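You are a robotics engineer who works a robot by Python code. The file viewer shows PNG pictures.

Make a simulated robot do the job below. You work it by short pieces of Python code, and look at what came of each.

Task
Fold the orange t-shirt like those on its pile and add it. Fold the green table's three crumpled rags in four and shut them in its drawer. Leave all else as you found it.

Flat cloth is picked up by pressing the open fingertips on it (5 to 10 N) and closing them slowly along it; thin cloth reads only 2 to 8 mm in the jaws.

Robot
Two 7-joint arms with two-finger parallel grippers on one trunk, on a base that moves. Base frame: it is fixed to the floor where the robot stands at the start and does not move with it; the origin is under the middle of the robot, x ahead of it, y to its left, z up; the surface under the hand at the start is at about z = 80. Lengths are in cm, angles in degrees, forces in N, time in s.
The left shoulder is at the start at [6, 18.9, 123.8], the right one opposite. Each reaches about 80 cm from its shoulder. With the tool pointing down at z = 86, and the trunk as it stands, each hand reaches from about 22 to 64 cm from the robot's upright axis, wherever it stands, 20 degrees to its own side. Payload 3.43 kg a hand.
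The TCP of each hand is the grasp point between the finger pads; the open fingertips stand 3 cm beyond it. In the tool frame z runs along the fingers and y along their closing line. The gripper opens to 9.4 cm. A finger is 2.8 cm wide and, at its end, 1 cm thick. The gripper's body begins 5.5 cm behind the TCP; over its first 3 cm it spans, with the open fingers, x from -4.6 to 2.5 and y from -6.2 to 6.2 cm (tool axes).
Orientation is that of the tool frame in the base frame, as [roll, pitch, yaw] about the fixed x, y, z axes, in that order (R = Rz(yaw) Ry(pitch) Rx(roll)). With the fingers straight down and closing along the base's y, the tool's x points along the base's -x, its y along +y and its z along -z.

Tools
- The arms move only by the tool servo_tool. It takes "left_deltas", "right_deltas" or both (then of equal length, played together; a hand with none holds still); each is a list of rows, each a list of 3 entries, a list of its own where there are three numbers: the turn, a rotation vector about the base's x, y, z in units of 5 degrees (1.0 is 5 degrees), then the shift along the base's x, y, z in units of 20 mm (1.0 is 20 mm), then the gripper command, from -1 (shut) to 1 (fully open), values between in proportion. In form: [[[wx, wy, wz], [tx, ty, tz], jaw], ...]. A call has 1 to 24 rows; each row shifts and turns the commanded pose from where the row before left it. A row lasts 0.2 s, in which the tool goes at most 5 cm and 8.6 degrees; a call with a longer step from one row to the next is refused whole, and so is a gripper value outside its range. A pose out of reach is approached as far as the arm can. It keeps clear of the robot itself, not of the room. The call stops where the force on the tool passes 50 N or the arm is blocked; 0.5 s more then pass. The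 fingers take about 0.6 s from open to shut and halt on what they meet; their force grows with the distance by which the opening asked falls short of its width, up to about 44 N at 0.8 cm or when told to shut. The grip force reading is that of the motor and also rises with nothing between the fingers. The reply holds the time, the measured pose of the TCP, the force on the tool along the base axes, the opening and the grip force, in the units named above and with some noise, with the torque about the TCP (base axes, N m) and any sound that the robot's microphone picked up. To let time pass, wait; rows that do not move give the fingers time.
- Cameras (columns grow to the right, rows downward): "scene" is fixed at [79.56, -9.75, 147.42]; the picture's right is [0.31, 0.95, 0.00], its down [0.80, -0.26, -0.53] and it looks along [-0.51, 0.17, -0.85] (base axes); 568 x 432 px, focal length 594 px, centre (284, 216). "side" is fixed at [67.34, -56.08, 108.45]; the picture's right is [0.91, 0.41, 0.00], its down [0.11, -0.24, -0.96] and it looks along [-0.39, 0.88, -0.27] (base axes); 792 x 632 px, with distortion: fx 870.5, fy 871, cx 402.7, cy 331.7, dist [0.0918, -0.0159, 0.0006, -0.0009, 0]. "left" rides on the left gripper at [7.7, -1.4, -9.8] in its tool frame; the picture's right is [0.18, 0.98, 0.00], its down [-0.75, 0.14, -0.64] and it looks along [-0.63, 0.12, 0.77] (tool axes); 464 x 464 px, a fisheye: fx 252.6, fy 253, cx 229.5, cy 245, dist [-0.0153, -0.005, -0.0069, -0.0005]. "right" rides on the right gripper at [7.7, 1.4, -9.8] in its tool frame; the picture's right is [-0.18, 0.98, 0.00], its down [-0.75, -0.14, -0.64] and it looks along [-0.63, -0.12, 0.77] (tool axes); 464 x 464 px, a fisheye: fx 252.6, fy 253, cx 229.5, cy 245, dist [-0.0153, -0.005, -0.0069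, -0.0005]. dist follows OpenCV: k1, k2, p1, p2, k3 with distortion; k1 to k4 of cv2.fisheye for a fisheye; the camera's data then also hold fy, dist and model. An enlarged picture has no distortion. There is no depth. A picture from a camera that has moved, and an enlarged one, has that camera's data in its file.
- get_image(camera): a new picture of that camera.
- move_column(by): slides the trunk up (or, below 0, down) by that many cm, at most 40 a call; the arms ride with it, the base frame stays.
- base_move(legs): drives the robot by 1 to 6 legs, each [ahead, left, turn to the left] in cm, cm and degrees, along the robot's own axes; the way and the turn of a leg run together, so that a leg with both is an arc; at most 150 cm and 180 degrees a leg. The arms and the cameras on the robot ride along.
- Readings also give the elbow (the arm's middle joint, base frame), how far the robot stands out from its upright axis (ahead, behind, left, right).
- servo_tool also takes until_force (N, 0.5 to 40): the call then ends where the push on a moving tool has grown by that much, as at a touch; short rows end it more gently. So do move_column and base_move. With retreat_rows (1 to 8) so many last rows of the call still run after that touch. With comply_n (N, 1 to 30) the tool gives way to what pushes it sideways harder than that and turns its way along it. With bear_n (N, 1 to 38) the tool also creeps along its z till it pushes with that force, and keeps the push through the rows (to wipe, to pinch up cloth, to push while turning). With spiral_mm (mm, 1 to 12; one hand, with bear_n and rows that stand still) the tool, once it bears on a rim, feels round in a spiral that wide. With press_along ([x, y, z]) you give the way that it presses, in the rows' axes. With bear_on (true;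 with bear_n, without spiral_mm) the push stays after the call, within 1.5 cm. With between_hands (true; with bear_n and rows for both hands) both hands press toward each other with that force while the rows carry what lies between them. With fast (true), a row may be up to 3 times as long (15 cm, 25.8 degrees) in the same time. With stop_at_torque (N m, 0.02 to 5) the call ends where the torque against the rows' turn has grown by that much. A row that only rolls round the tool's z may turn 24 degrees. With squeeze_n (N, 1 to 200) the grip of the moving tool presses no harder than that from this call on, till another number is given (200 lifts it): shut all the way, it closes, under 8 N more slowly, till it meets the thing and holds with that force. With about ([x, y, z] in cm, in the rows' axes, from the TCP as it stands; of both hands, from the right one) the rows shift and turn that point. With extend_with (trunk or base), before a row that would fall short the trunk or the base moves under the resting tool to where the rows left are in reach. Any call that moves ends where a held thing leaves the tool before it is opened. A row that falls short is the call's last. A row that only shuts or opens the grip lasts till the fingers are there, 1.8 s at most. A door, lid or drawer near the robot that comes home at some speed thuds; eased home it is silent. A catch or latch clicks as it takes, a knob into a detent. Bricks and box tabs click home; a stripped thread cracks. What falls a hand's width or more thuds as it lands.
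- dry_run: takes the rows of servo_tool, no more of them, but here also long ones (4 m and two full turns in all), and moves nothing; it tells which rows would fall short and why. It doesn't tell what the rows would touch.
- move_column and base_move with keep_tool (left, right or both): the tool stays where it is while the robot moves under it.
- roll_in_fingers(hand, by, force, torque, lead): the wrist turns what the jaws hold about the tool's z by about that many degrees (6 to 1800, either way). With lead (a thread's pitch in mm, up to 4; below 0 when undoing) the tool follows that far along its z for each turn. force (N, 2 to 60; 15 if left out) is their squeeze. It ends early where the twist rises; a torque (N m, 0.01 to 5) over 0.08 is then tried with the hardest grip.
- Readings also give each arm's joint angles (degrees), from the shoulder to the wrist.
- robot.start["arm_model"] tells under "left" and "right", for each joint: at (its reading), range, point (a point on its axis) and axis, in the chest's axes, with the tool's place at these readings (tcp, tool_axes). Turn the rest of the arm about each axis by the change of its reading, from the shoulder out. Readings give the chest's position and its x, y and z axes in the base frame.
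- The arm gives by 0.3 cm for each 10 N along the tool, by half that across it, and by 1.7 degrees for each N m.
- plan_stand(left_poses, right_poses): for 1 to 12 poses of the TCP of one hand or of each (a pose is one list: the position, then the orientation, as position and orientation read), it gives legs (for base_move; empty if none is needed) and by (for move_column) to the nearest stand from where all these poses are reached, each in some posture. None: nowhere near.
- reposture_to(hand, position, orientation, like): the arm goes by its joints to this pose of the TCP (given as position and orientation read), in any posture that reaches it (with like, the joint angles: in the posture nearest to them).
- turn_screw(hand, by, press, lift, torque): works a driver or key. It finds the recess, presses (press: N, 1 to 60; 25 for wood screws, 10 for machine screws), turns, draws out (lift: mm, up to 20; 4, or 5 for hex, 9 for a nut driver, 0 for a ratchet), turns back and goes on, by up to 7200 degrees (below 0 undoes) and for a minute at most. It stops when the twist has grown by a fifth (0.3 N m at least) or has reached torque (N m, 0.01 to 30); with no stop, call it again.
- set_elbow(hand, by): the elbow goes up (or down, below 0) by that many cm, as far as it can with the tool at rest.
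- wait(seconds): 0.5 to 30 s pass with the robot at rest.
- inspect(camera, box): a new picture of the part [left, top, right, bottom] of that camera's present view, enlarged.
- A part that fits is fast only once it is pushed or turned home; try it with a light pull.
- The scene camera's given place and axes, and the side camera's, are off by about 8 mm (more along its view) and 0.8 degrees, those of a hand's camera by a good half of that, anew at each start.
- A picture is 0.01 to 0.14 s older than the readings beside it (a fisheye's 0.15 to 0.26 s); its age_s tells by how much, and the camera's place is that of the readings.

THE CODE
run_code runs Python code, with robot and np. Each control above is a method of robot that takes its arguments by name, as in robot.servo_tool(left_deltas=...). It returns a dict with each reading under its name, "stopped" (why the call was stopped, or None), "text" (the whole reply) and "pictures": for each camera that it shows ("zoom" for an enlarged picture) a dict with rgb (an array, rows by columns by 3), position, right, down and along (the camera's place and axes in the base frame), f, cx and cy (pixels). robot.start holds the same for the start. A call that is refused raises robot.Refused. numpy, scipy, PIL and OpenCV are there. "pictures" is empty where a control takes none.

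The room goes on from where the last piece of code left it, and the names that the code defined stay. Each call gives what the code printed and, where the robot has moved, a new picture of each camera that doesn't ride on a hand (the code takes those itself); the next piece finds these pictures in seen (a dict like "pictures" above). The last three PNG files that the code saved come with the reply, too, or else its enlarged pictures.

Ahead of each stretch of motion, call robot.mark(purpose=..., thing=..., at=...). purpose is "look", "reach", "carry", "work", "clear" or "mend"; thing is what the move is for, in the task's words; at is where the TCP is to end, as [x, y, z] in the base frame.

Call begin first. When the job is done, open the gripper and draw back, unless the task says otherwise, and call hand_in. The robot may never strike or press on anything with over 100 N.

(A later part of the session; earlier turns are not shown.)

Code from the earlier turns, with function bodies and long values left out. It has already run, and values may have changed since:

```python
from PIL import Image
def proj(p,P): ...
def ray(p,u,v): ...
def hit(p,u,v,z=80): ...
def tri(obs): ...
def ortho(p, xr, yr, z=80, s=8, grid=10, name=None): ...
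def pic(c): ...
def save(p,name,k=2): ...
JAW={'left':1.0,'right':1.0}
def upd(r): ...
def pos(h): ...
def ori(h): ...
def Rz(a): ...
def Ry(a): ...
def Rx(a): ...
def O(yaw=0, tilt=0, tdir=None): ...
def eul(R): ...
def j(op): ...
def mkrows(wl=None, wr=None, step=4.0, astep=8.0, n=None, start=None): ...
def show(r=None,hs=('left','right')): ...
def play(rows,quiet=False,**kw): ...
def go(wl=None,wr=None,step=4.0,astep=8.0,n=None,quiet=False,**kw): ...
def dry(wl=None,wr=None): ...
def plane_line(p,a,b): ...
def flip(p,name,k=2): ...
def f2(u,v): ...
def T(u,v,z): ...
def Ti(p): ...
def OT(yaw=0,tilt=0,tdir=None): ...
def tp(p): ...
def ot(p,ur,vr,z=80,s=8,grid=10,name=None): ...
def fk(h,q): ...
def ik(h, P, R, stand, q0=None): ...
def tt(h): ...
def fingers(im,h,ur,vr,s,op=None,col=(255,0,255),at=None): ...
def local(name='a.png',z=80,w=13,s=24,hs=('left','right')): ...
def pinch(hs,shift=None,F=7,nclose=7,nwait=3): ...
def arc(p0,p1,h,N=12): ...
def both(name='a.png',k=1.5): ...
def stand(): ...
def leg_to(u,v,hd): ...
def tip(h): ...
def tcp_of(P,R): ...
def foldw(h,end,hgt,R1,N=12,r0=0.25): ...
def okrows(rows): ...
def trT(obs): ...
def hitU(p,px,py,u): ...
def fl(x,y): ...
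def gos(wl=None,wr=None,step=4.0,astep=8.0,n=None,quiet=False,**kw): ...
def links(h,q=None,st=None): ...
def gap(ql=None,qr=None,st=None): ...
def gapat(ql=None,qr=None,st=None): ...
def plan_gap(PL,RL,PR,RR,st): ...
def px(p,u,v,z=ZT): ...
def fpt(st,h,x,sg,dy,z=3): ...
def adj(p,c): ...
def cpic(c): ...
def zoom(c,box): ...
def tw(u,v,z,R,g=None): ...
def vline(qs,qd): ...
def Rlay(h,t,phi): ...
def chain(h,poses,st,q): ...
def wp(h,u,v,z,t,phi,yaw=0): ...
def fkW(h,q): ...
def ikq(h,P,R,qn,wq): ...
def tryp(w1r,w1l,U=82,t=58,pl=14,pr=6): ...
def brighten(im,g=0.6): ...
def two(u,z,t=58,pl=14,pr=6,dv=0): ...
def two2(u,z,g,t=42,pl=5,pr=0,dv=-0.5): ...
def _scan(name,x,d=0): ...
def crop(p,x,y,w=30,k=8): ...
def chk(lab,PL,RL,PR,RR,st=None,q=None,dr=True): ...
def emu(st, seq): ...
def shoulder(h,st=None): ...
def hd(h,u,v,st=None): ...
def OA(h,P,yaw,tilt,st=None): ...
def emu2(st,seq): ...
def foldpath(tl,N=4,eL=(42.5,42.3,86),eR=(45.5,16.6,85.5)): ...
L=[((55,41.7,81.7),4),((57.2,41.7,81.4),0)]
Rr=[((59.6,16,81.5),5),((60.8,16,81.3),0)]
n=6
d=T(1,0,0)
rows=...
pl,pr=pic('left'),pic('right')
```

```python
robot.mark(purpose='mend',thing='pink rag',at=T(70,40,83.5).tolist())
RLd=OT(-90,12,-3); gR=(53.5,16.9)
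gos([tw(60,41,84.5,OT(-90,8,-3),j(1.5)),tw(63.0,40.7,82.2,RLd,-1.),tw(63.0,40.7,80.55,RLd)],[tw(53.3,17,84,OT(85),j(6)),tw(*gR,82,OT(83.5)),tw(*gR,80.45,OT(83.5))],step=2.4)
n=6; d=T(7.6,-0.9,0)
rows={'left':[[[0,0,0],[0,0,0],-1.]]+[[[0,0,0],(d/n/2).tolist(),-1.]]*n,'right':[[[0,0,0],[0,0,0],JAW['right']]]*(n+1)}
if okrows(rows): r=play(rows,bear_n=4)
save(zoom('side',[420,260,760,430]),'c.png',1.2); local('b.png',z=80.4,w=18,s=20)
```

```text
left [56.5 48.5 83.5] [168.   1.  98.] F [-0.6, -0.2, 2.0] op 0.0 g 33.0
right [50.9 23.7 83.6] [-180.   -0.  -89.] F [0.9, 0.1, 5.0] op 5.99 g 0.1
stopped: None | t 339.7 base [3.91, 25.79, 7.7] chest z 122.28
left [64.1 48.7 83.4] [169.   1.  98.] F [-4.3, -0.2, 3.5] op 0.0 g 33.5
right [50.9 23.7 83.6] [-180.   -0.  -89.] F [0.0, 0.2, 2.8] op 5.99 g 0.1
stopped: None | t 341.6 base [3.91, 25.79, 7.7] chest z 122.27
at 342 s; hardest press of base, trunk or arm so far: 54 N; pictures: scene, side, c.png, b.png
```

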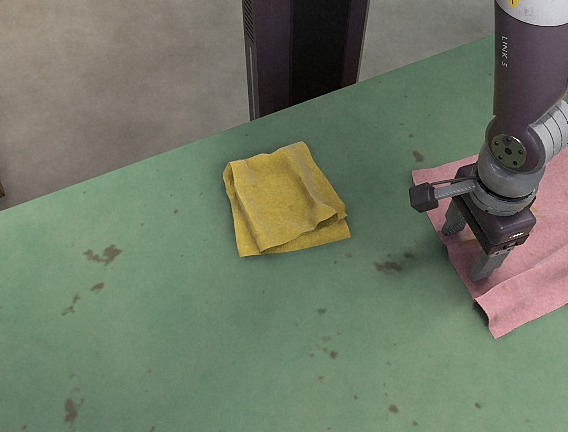

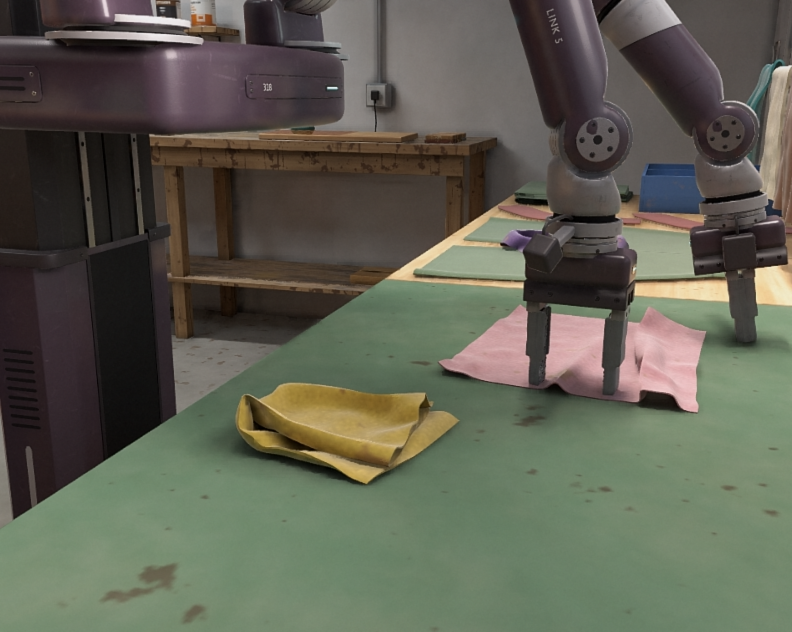

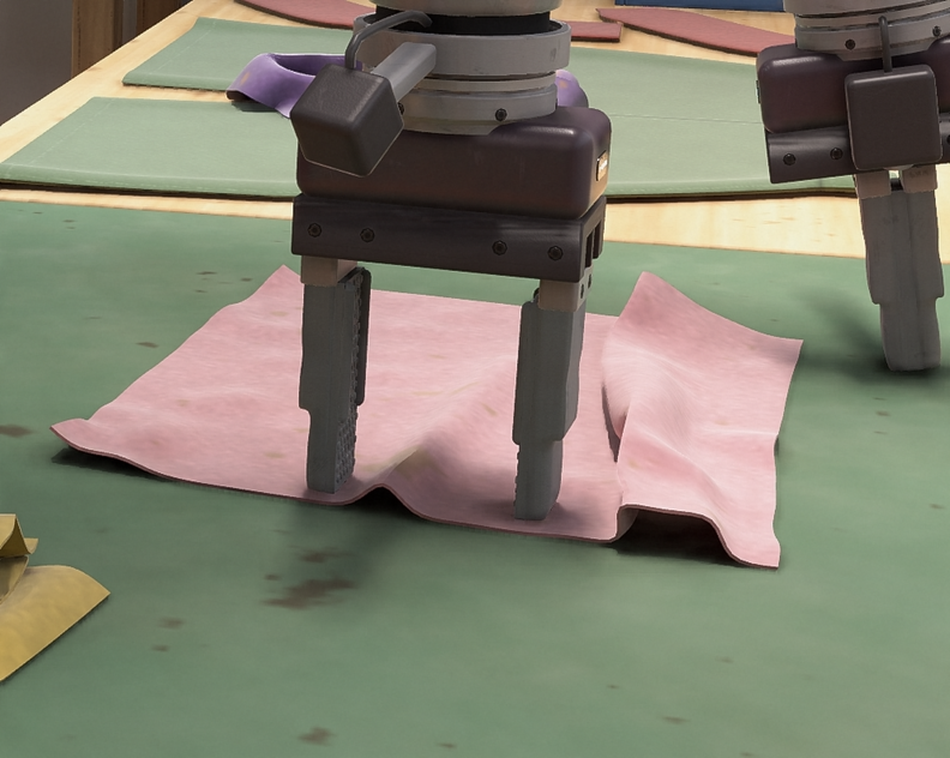

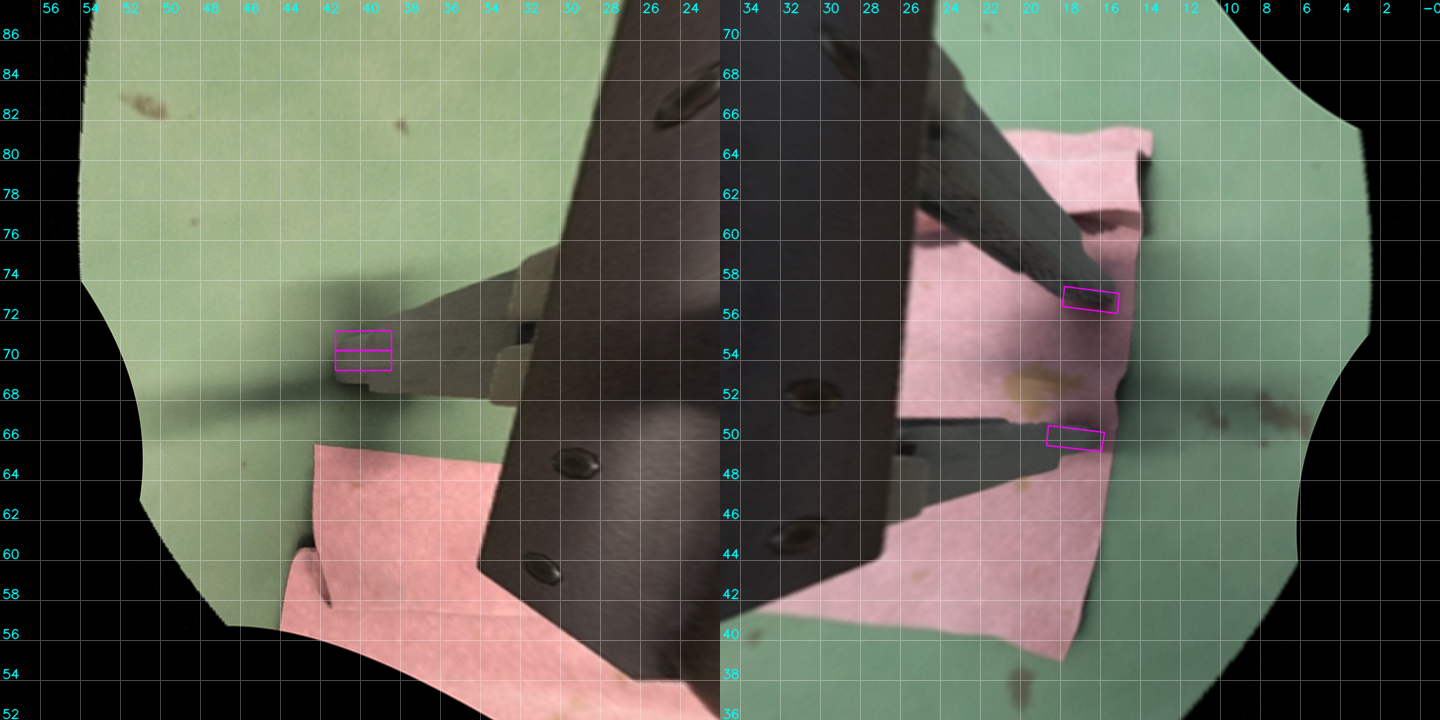

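```python
RLd=OT(-90,5,-3)
gos([tw(69,40,82.5,OT(-90,10,-3)),tw(64.3,40.3,83,RLd),tw(63.9,40.3,80.5,RLd)],None,step=2.6,quiet=True)
n=5; d=T(5.0,-0.4,0)
rows={'left':[[[0,0,0],[0,0,0],-1.]]+[[[0,0,0],(d/n/2).tolist(),-1.]]*n,'right':[[[0,0,0],[0,0,0],JAW['right']]]*(n+1)}
if okrows(rows): r=play(rows,bear_n=6)
save(zoom('side',[420,260,760,430]),'c.png',1.2); local('b.png',z=80.4,w=18,s=20)
```

```text
left [62.9 48.5 83.5] [175.   0.  97.] F [-1.7, -0.3, 3.1] op 0.0 g 33.5
right [50.9 23.7 83.6] [-180.   -0.  -89.] F [-0.5, 0.3, 5.5] op 5.99 g 0.1
stopped: None | t 344.6 base [3.91, 25.79, 7.7] chest z 122.26
at 345 s; hardest press of base, trunk or arm so far: 54 N; pictures: scene, side, c.png, b.png
```

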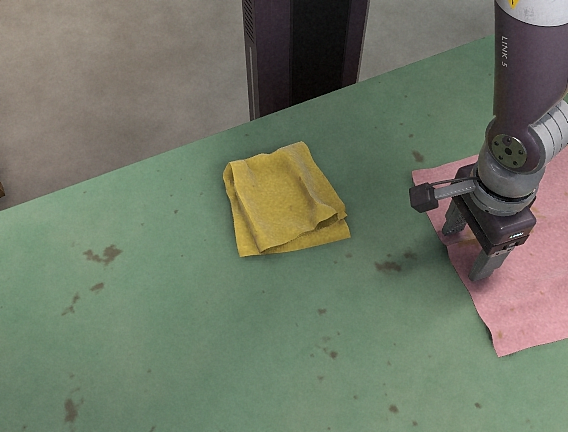

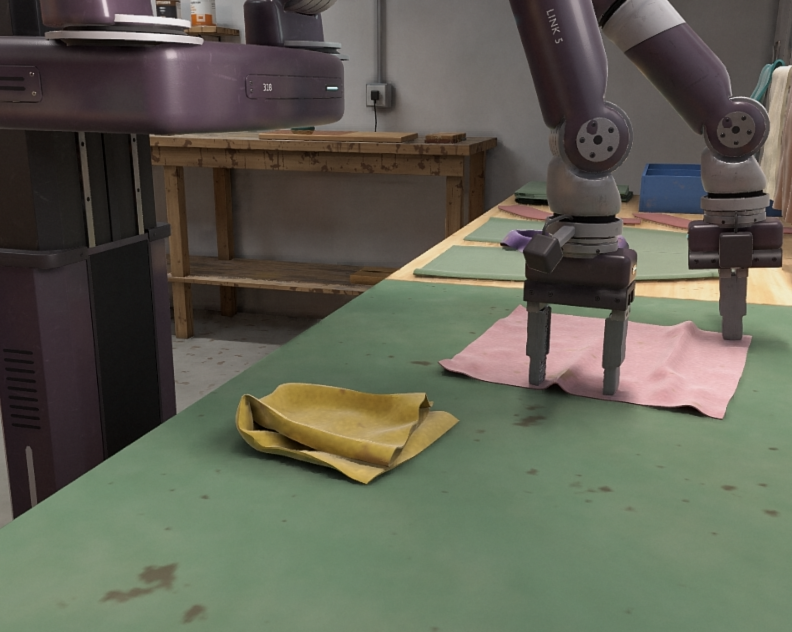

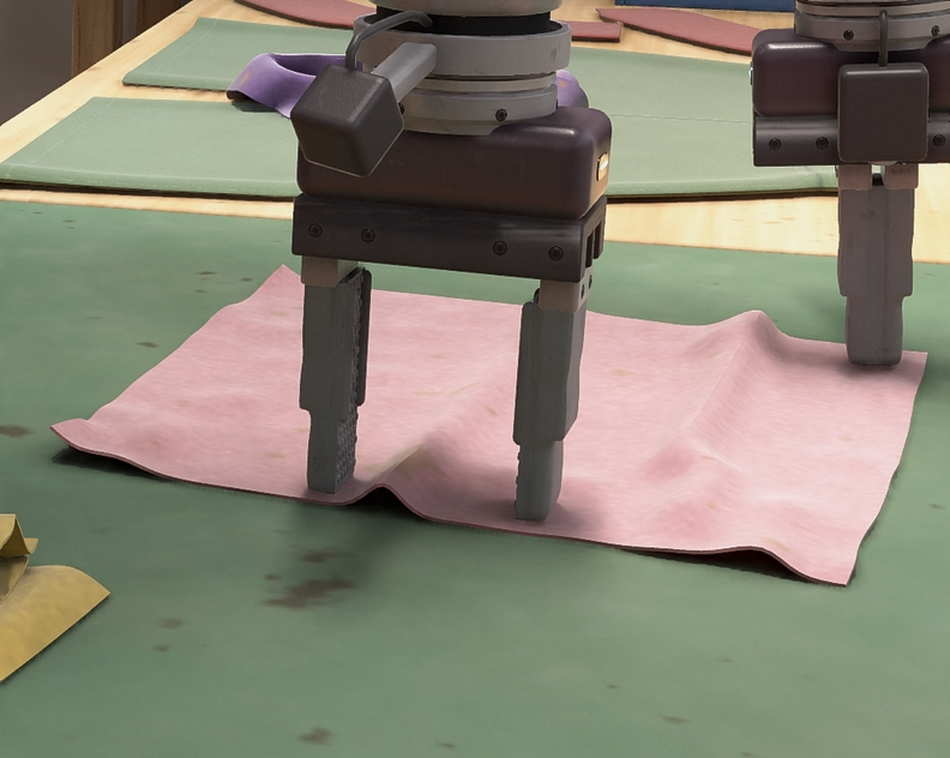

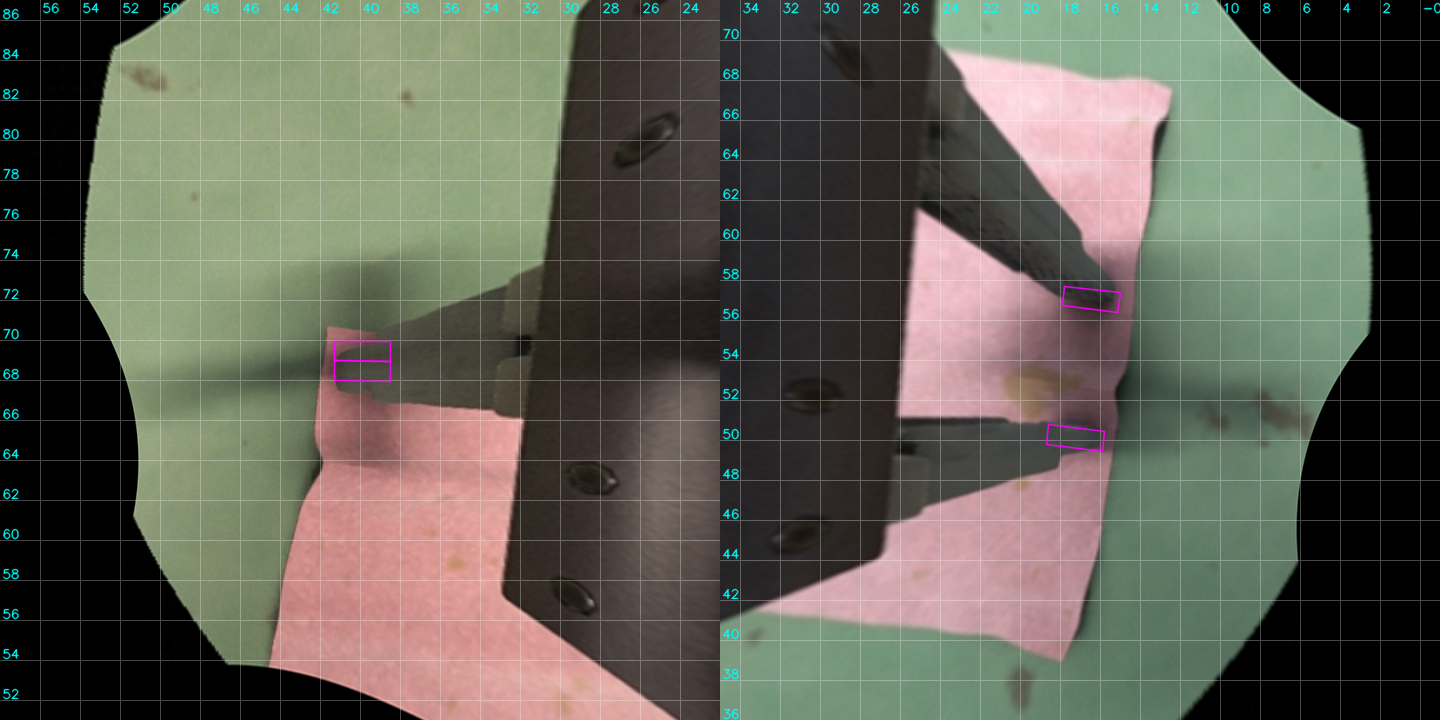

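```python
robot.mark(purpose='reach',thing='pink rag',at=T(59.1,42,83.4).tolist())
gL=(59.1,42.0); gR=(54.8,16.4)
gos([tw(68,40.2,83,OT(-92,3,-3),j(1)),tw(60.5,41.8,83.3,OT(-99),j(5.2)),tw(*gL,80.55,OT(-99))],[tw(53.5,16.9,81.6,OT(83)),tw(*gR,82,OT(80),j(5.2)),tw(*gR,80.6,OT(80))],step=2.8,quiet=True)
local('b.png',z=80.4,w=12,s=26)
robot.mark(purpose='work',thing='pink rag',at=T(59.1,42,83.4).tolist())
r=pinch(['left','right'],F=7,nclose=6,nwait=2)
save(zoom('side',[420,260,760,430]),'c.png',1.2); both('a.png')
```

```text
left [53.3 49.3 83.4] [180.  -0.  89.] F [-1.7, -2.0, 6.9] op 0.26 g 30.1
right [52.2 23.5 83.7] [-180.    0.  -92.] F [-1.1, 1.5, 6.9] op 0.3 g 28.2
stopped: None | t 350.3 base [3.91, 25.79, 7.7] chest z 122.26
at 350 s; hardest press of base, trunk or arm so far: 54 N; pictures: scene, side, b.png, c.png, a.png
```

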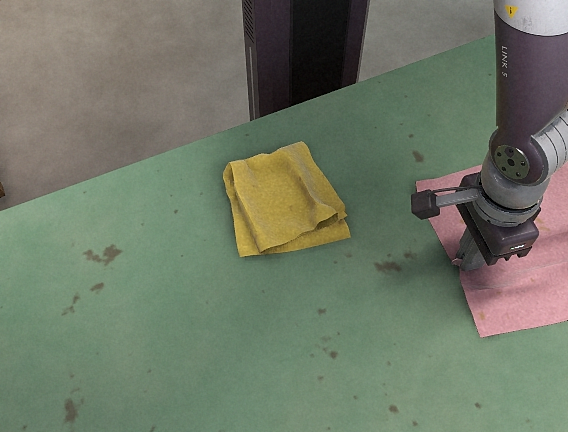

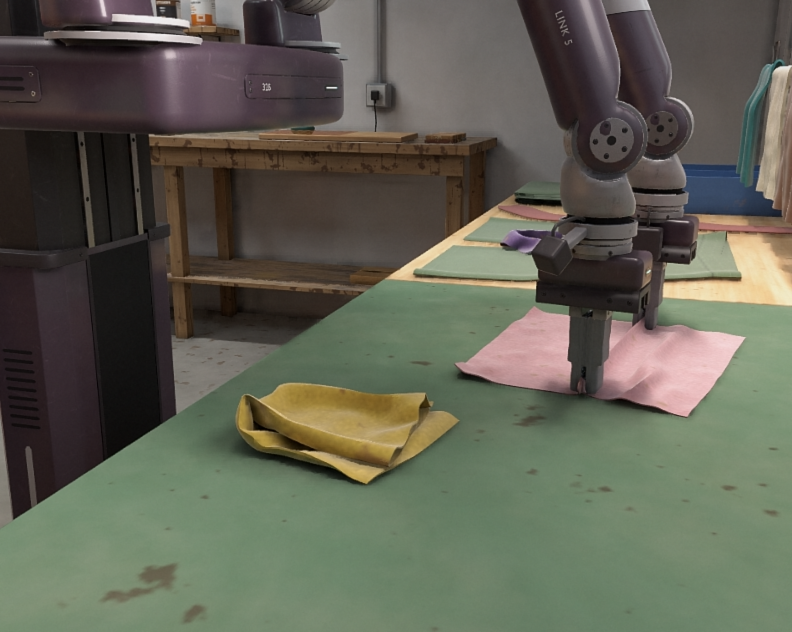

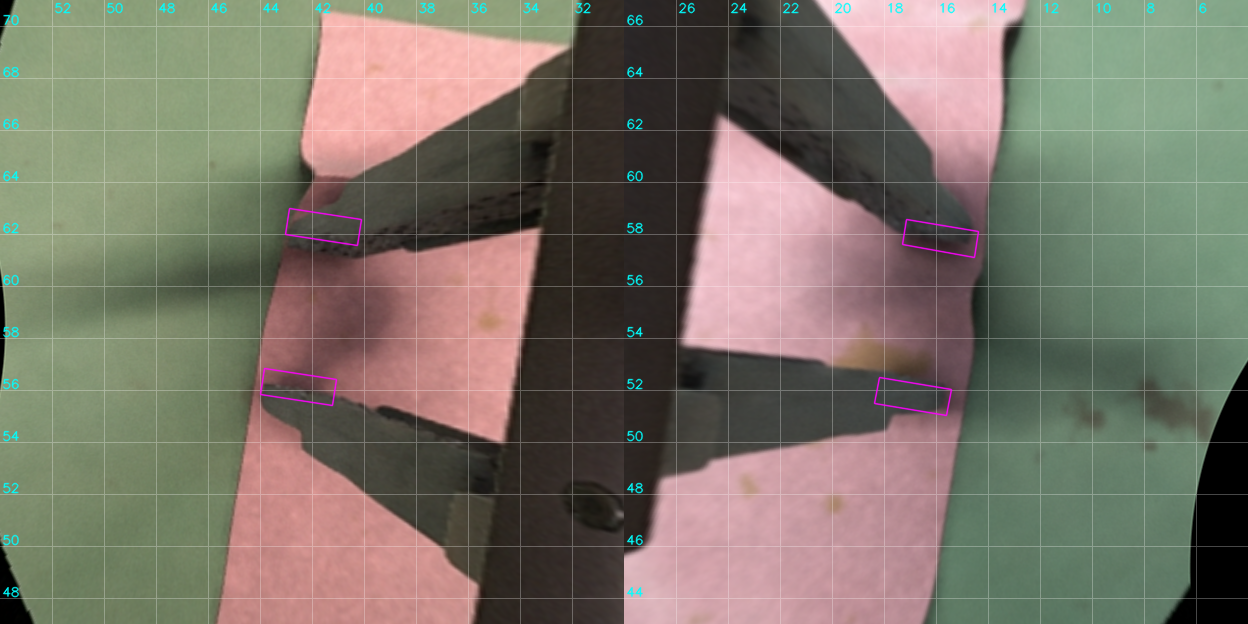

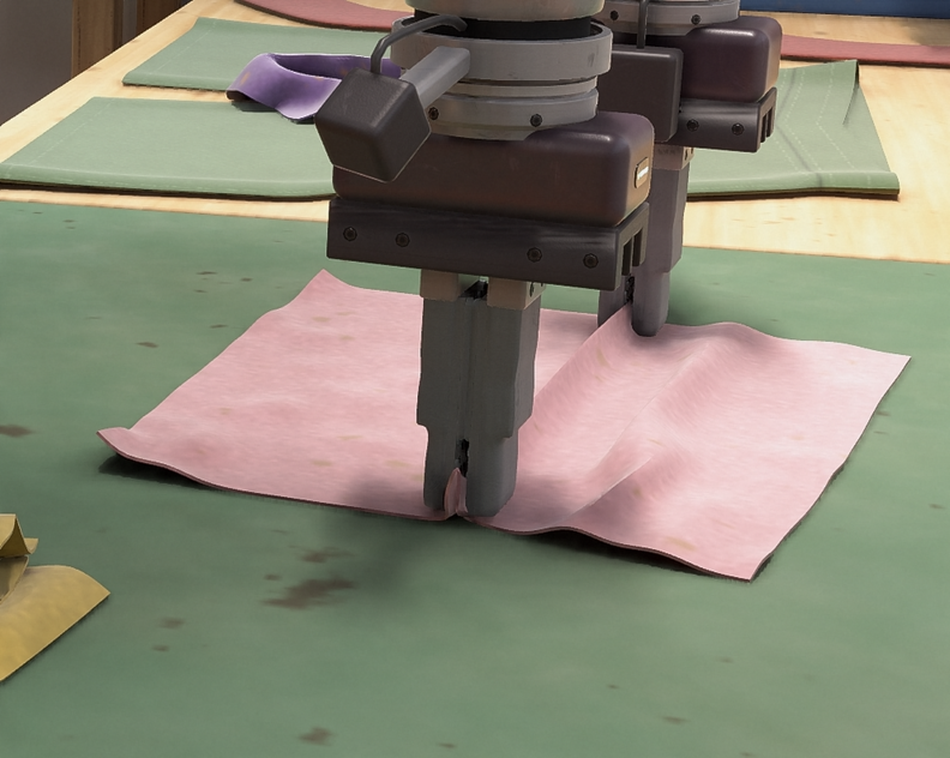

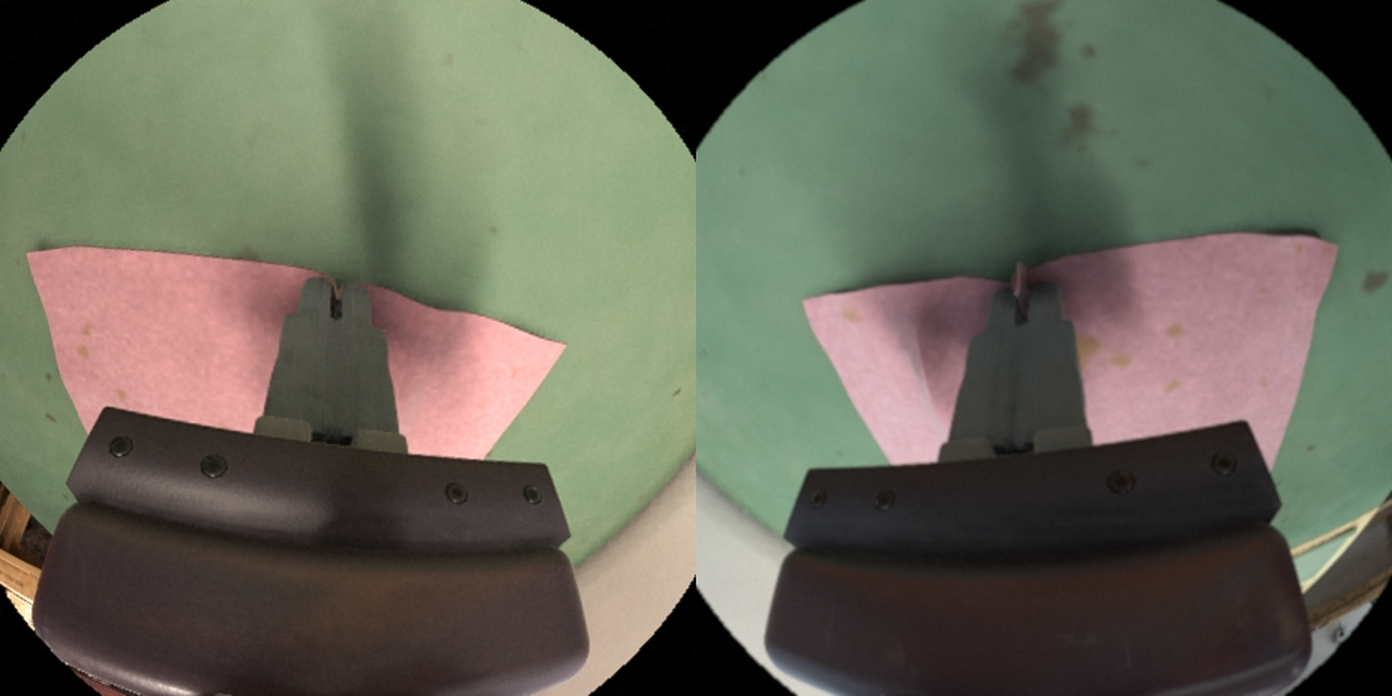

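```python
robot.mark(purpose='work',thing='pink rag',at=T(56,42,100.5).tolist())
gos([tw(59,41.9,84,OT(-99)),tw(58,42,91,OT(-96)),tw(56,42.1,97.5,OT(-90))],[tw(54.8,16.5,84,OT(80)),tw(55.2,16.5,91,OT(84)),tw(56,16.4,97.5,OT(90))],step=2.8)
zd=zoom('side',[500,170,720,400]); save(zd,'c.png',1.2); pl,pr=both('a.png'); zs=zoom('scene',[440,130,568,320]); save(zs,'b.png',1.8)
```

```text
left [ 50.   49.1 100.2] [-180.    0.   97.] F [-0.9, -0.8, -0.5] op 0.26 g 30.5
right [ 53.2  23.5 100.3] [180.   0. -83.] F [-0.3, 1.0, -0.6] op 0.3 g 27.6
stopped: None | t 352.4 base [3.91, 25.79, 7.7] chest z 122.25
at 354 s; hardest press of base, trunk or arm so far: 54 N; pictures: scene, side, c.png, a.png, b.png
```

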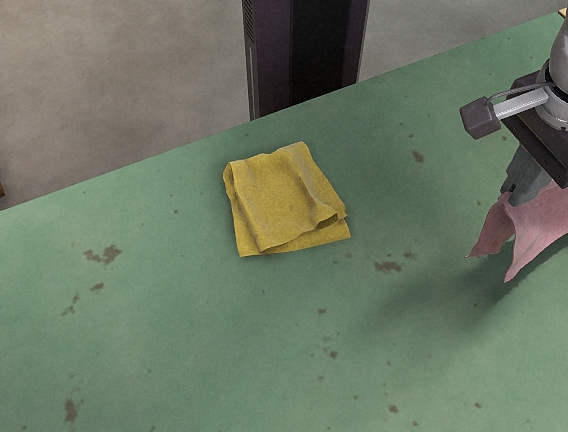

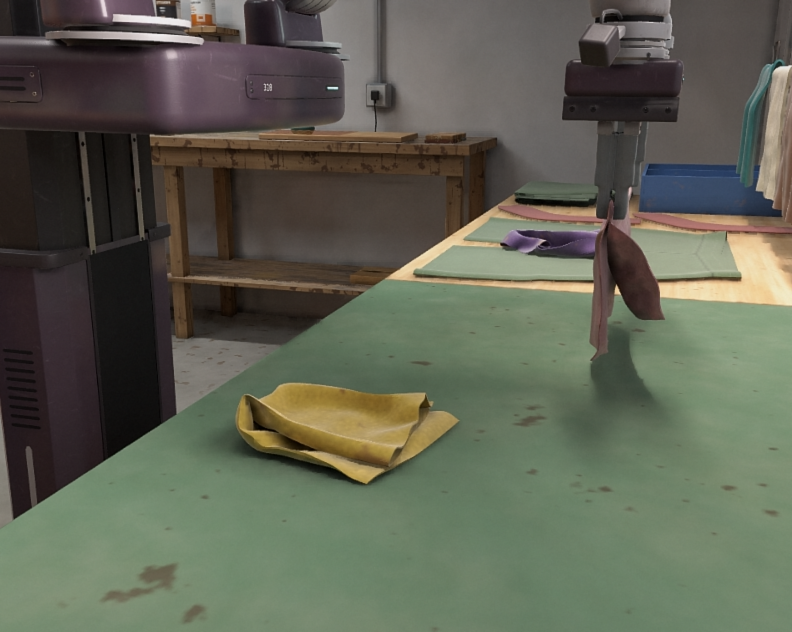

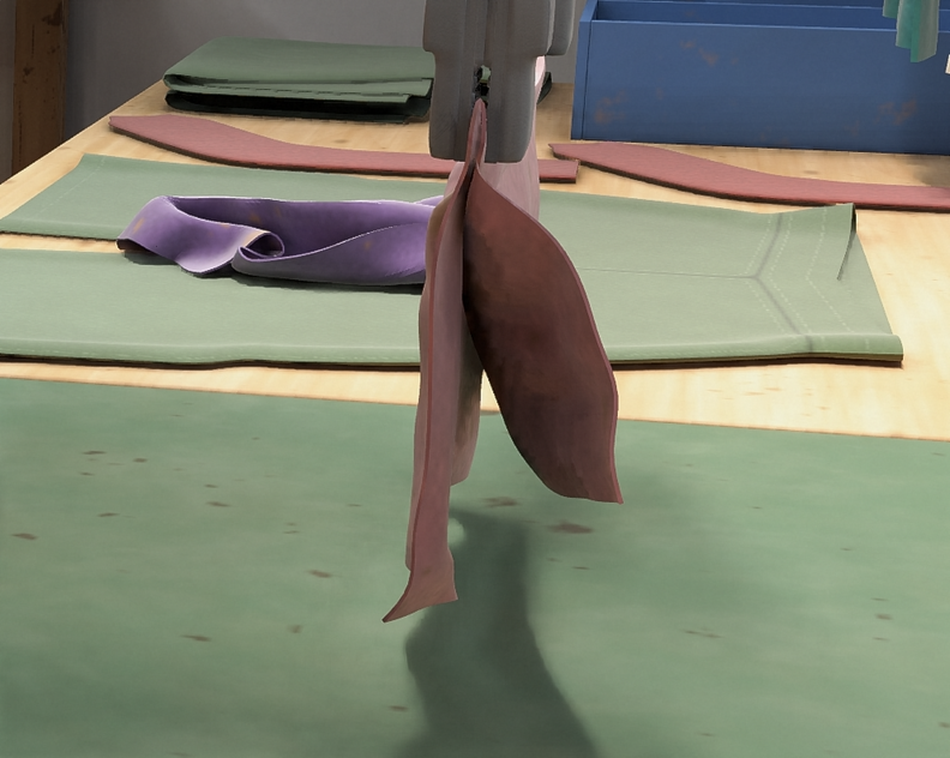

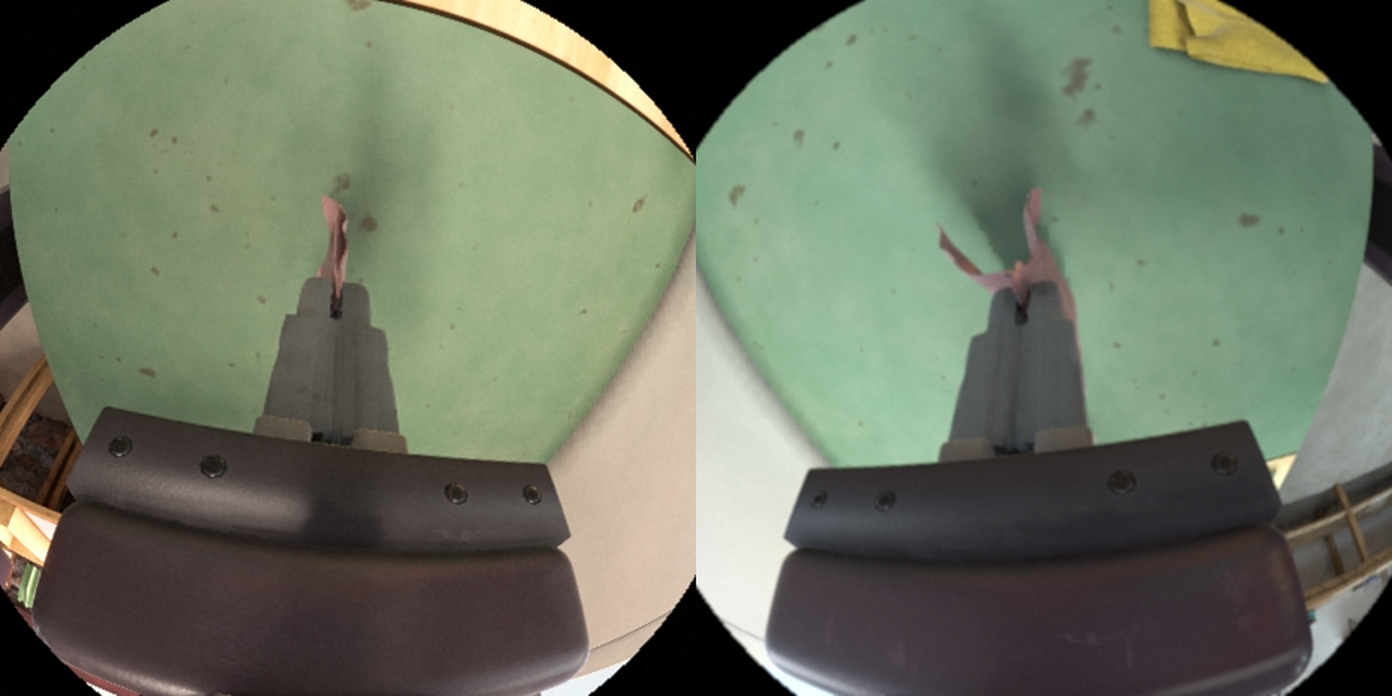

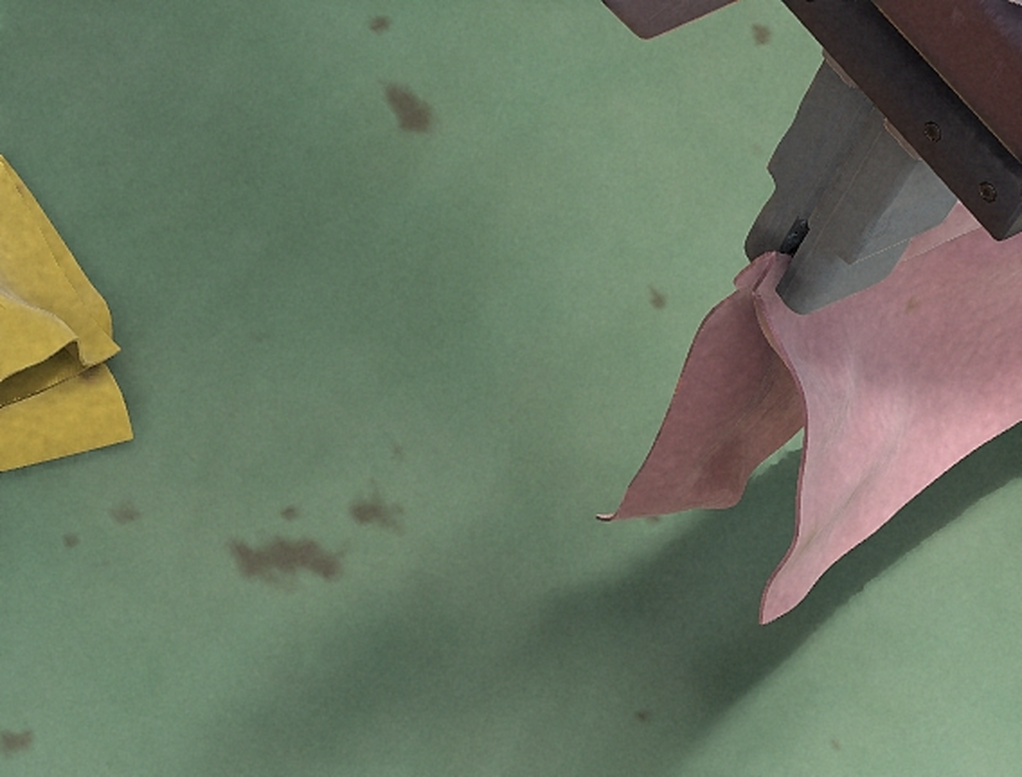

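```python
print('near R',trT([(zs,598/1.8,517/1.8),(zd,384/1.2,621/1.2)]),'far R',trT([(zs,764/1.8,624/1.8),(zd,622/1.2,502/1.2)]))
zl=zoom('left',[180,100,280,210]); save(zl,'a.png',1.8)
for z in (82,84,86): print(z,np.round(proj(zd,T(56,43.5,z))[:2])*1.2,np.round(np.array(proj(zl,T(56,43.5,z))[:2])*1.8))
```

```text
near R (array([54.5, 14.6, 83.6]), array([0.39, 0.39])) far R (array([60.7, 14.7, 87.6]), array([0.33, 0.33]))
82 [508.8 450. ] [431. 247.]
84 [512.4 398.4] [432. 281.]
86 [516.  345.6] [433. 320.]
at 354 s; hardest press of base, trunk or arm so far: 54 N; pictures: a.png
```

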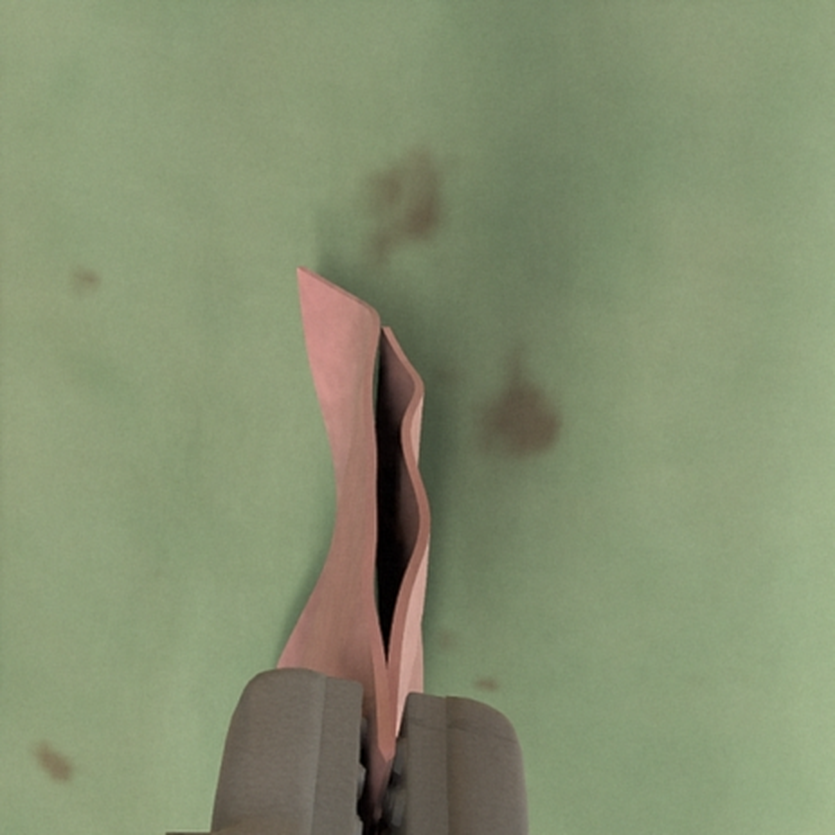

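```python
robot.mark(purpose='work',thing='pink rag',at=T(55,42,95).tolist())
path=[(57.5,94.8),(55.5,93.6),(52.5,92.6),(51,92.2),(52.5,92.0),(54.3,91.9)]
gos([tw(u,42.1,z,OT(-90)) for u,z in path],[tw(u,16.4,z,OT(90)) for u,z in path],step=2.0)
zd=zoom('side',[490,200,710,420]); save(zd,'c.png',1.2); save(zoom('left',[150,90,310,250]),'a.png',1.8); save(zoom('right',[140,90,300,250]),'b.png',1.8)
```

```text
left [48.3 48.8 94.8] [-180.    0.   98.] F [-1.3, -0.4, -0.6] op 0.26 g 30.5
right [51.7 23.4 94.9] [180.  -0. -82.] F [-0.6, 0.4, -0.4] op 0.3 g 28.6
stopped: None | t 356.8 base [3.91, 25.79, 7.7] chest z 122.26
at 358 s; hardest press of base, trunk or arm so far: 54 N; pictures: scene, side, c.png, a.png, b.png
```

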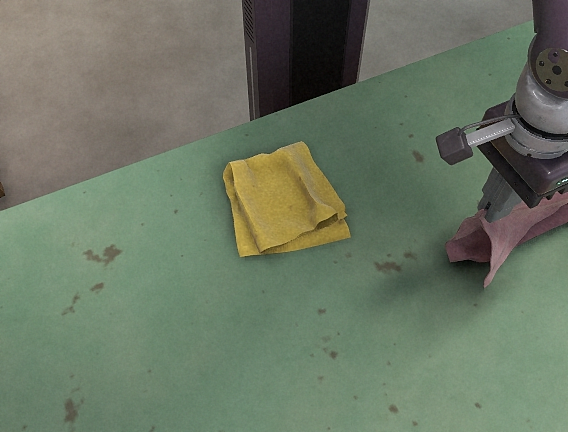

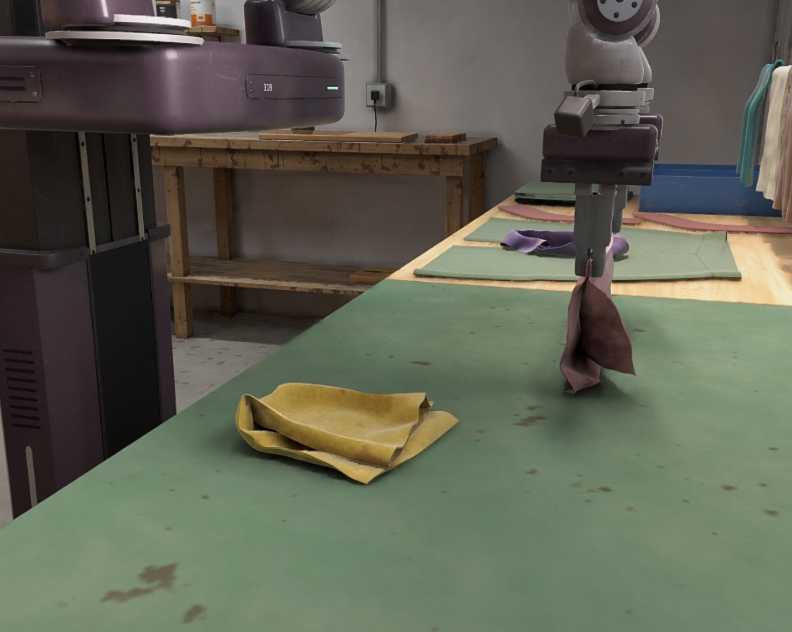

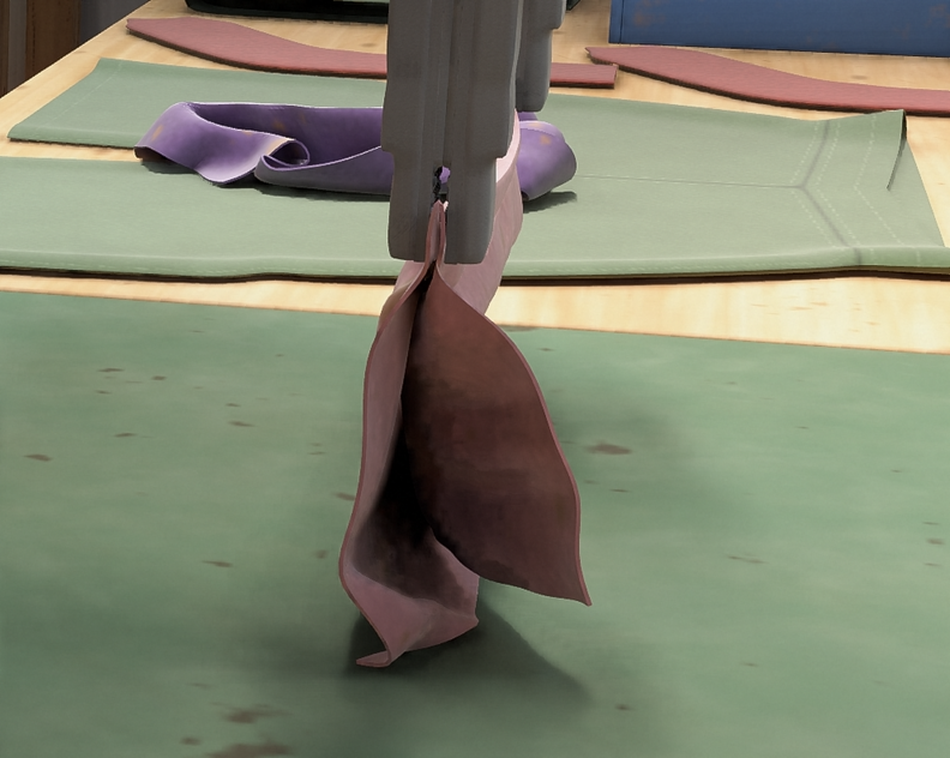

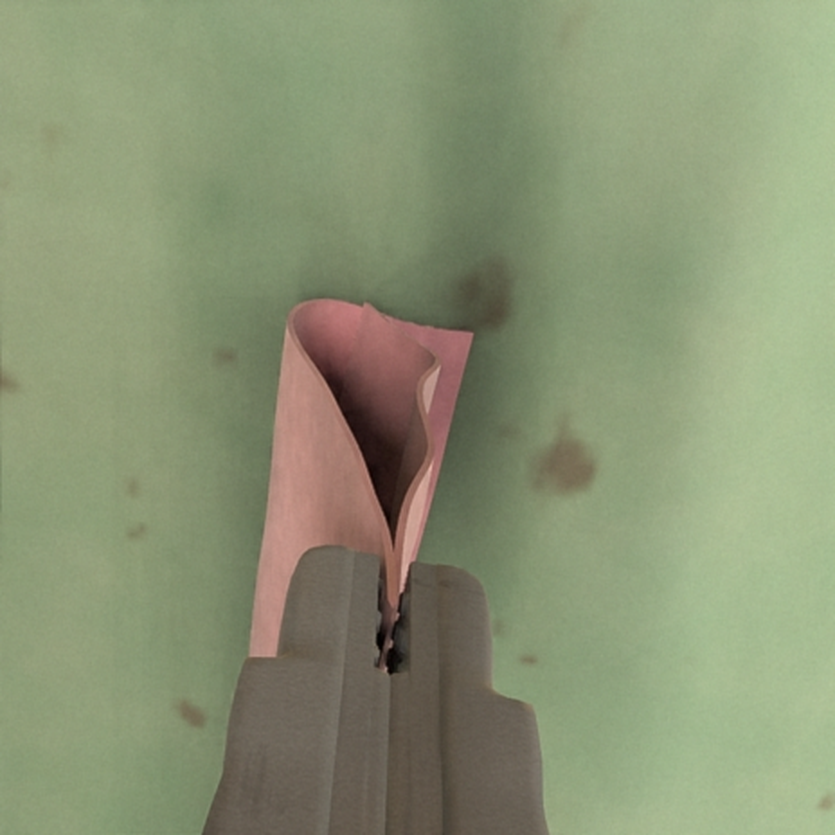

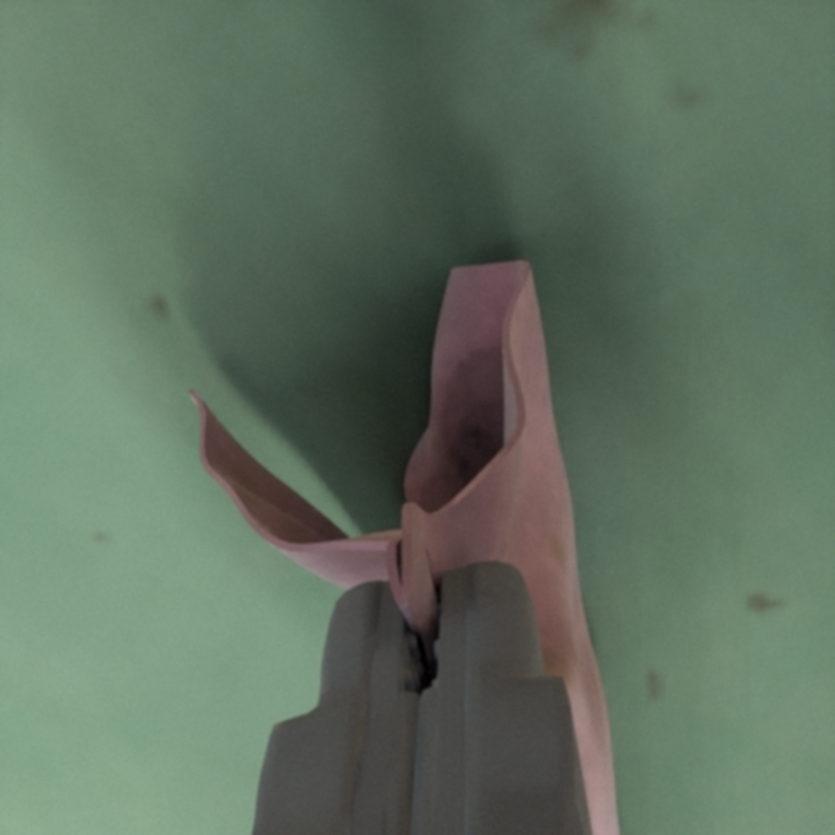

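```python
path=[(55,91.3,0),(53.6,90.4,0),(50.5,89.0,4),(47.3,86.6,13),(44.5,83.8,24),(41.8,82.4,33),(40.5,81.9,35)]
gos([tw(u,42.1,z,OA('left',(u,42.1),-90,t)) for u,z,t in path],[tw(u,16.4,z,OA('right',(u,16.4),90,t)) for u,z,t in path],step=2.0,astep=7)
zd=zoom('side',[380,240,660,420]); save(zd,'c.png',1.2); both('a.png'); save(zoom('scene',[380,100,568,300]),'b.png',1.8)
```

```text
left [33.  46.9 84.4] [145.   2.  97.] F [-1.3, -1.2, -0.4] op 0.26 g 30.2
right [36.5 20.7 84.3] [-147.   12.  -79.] F [-0.3, 1.1, 0.8] op 0.3 g 28.2
stopped: None | t 361.4 base [3.91, 25.79, 7.7] chest z 122.26
at 361 s; hardest press of base, trunk or arm so far: 54 N; pictures: scene, side, c.png, a.png, b.png
```

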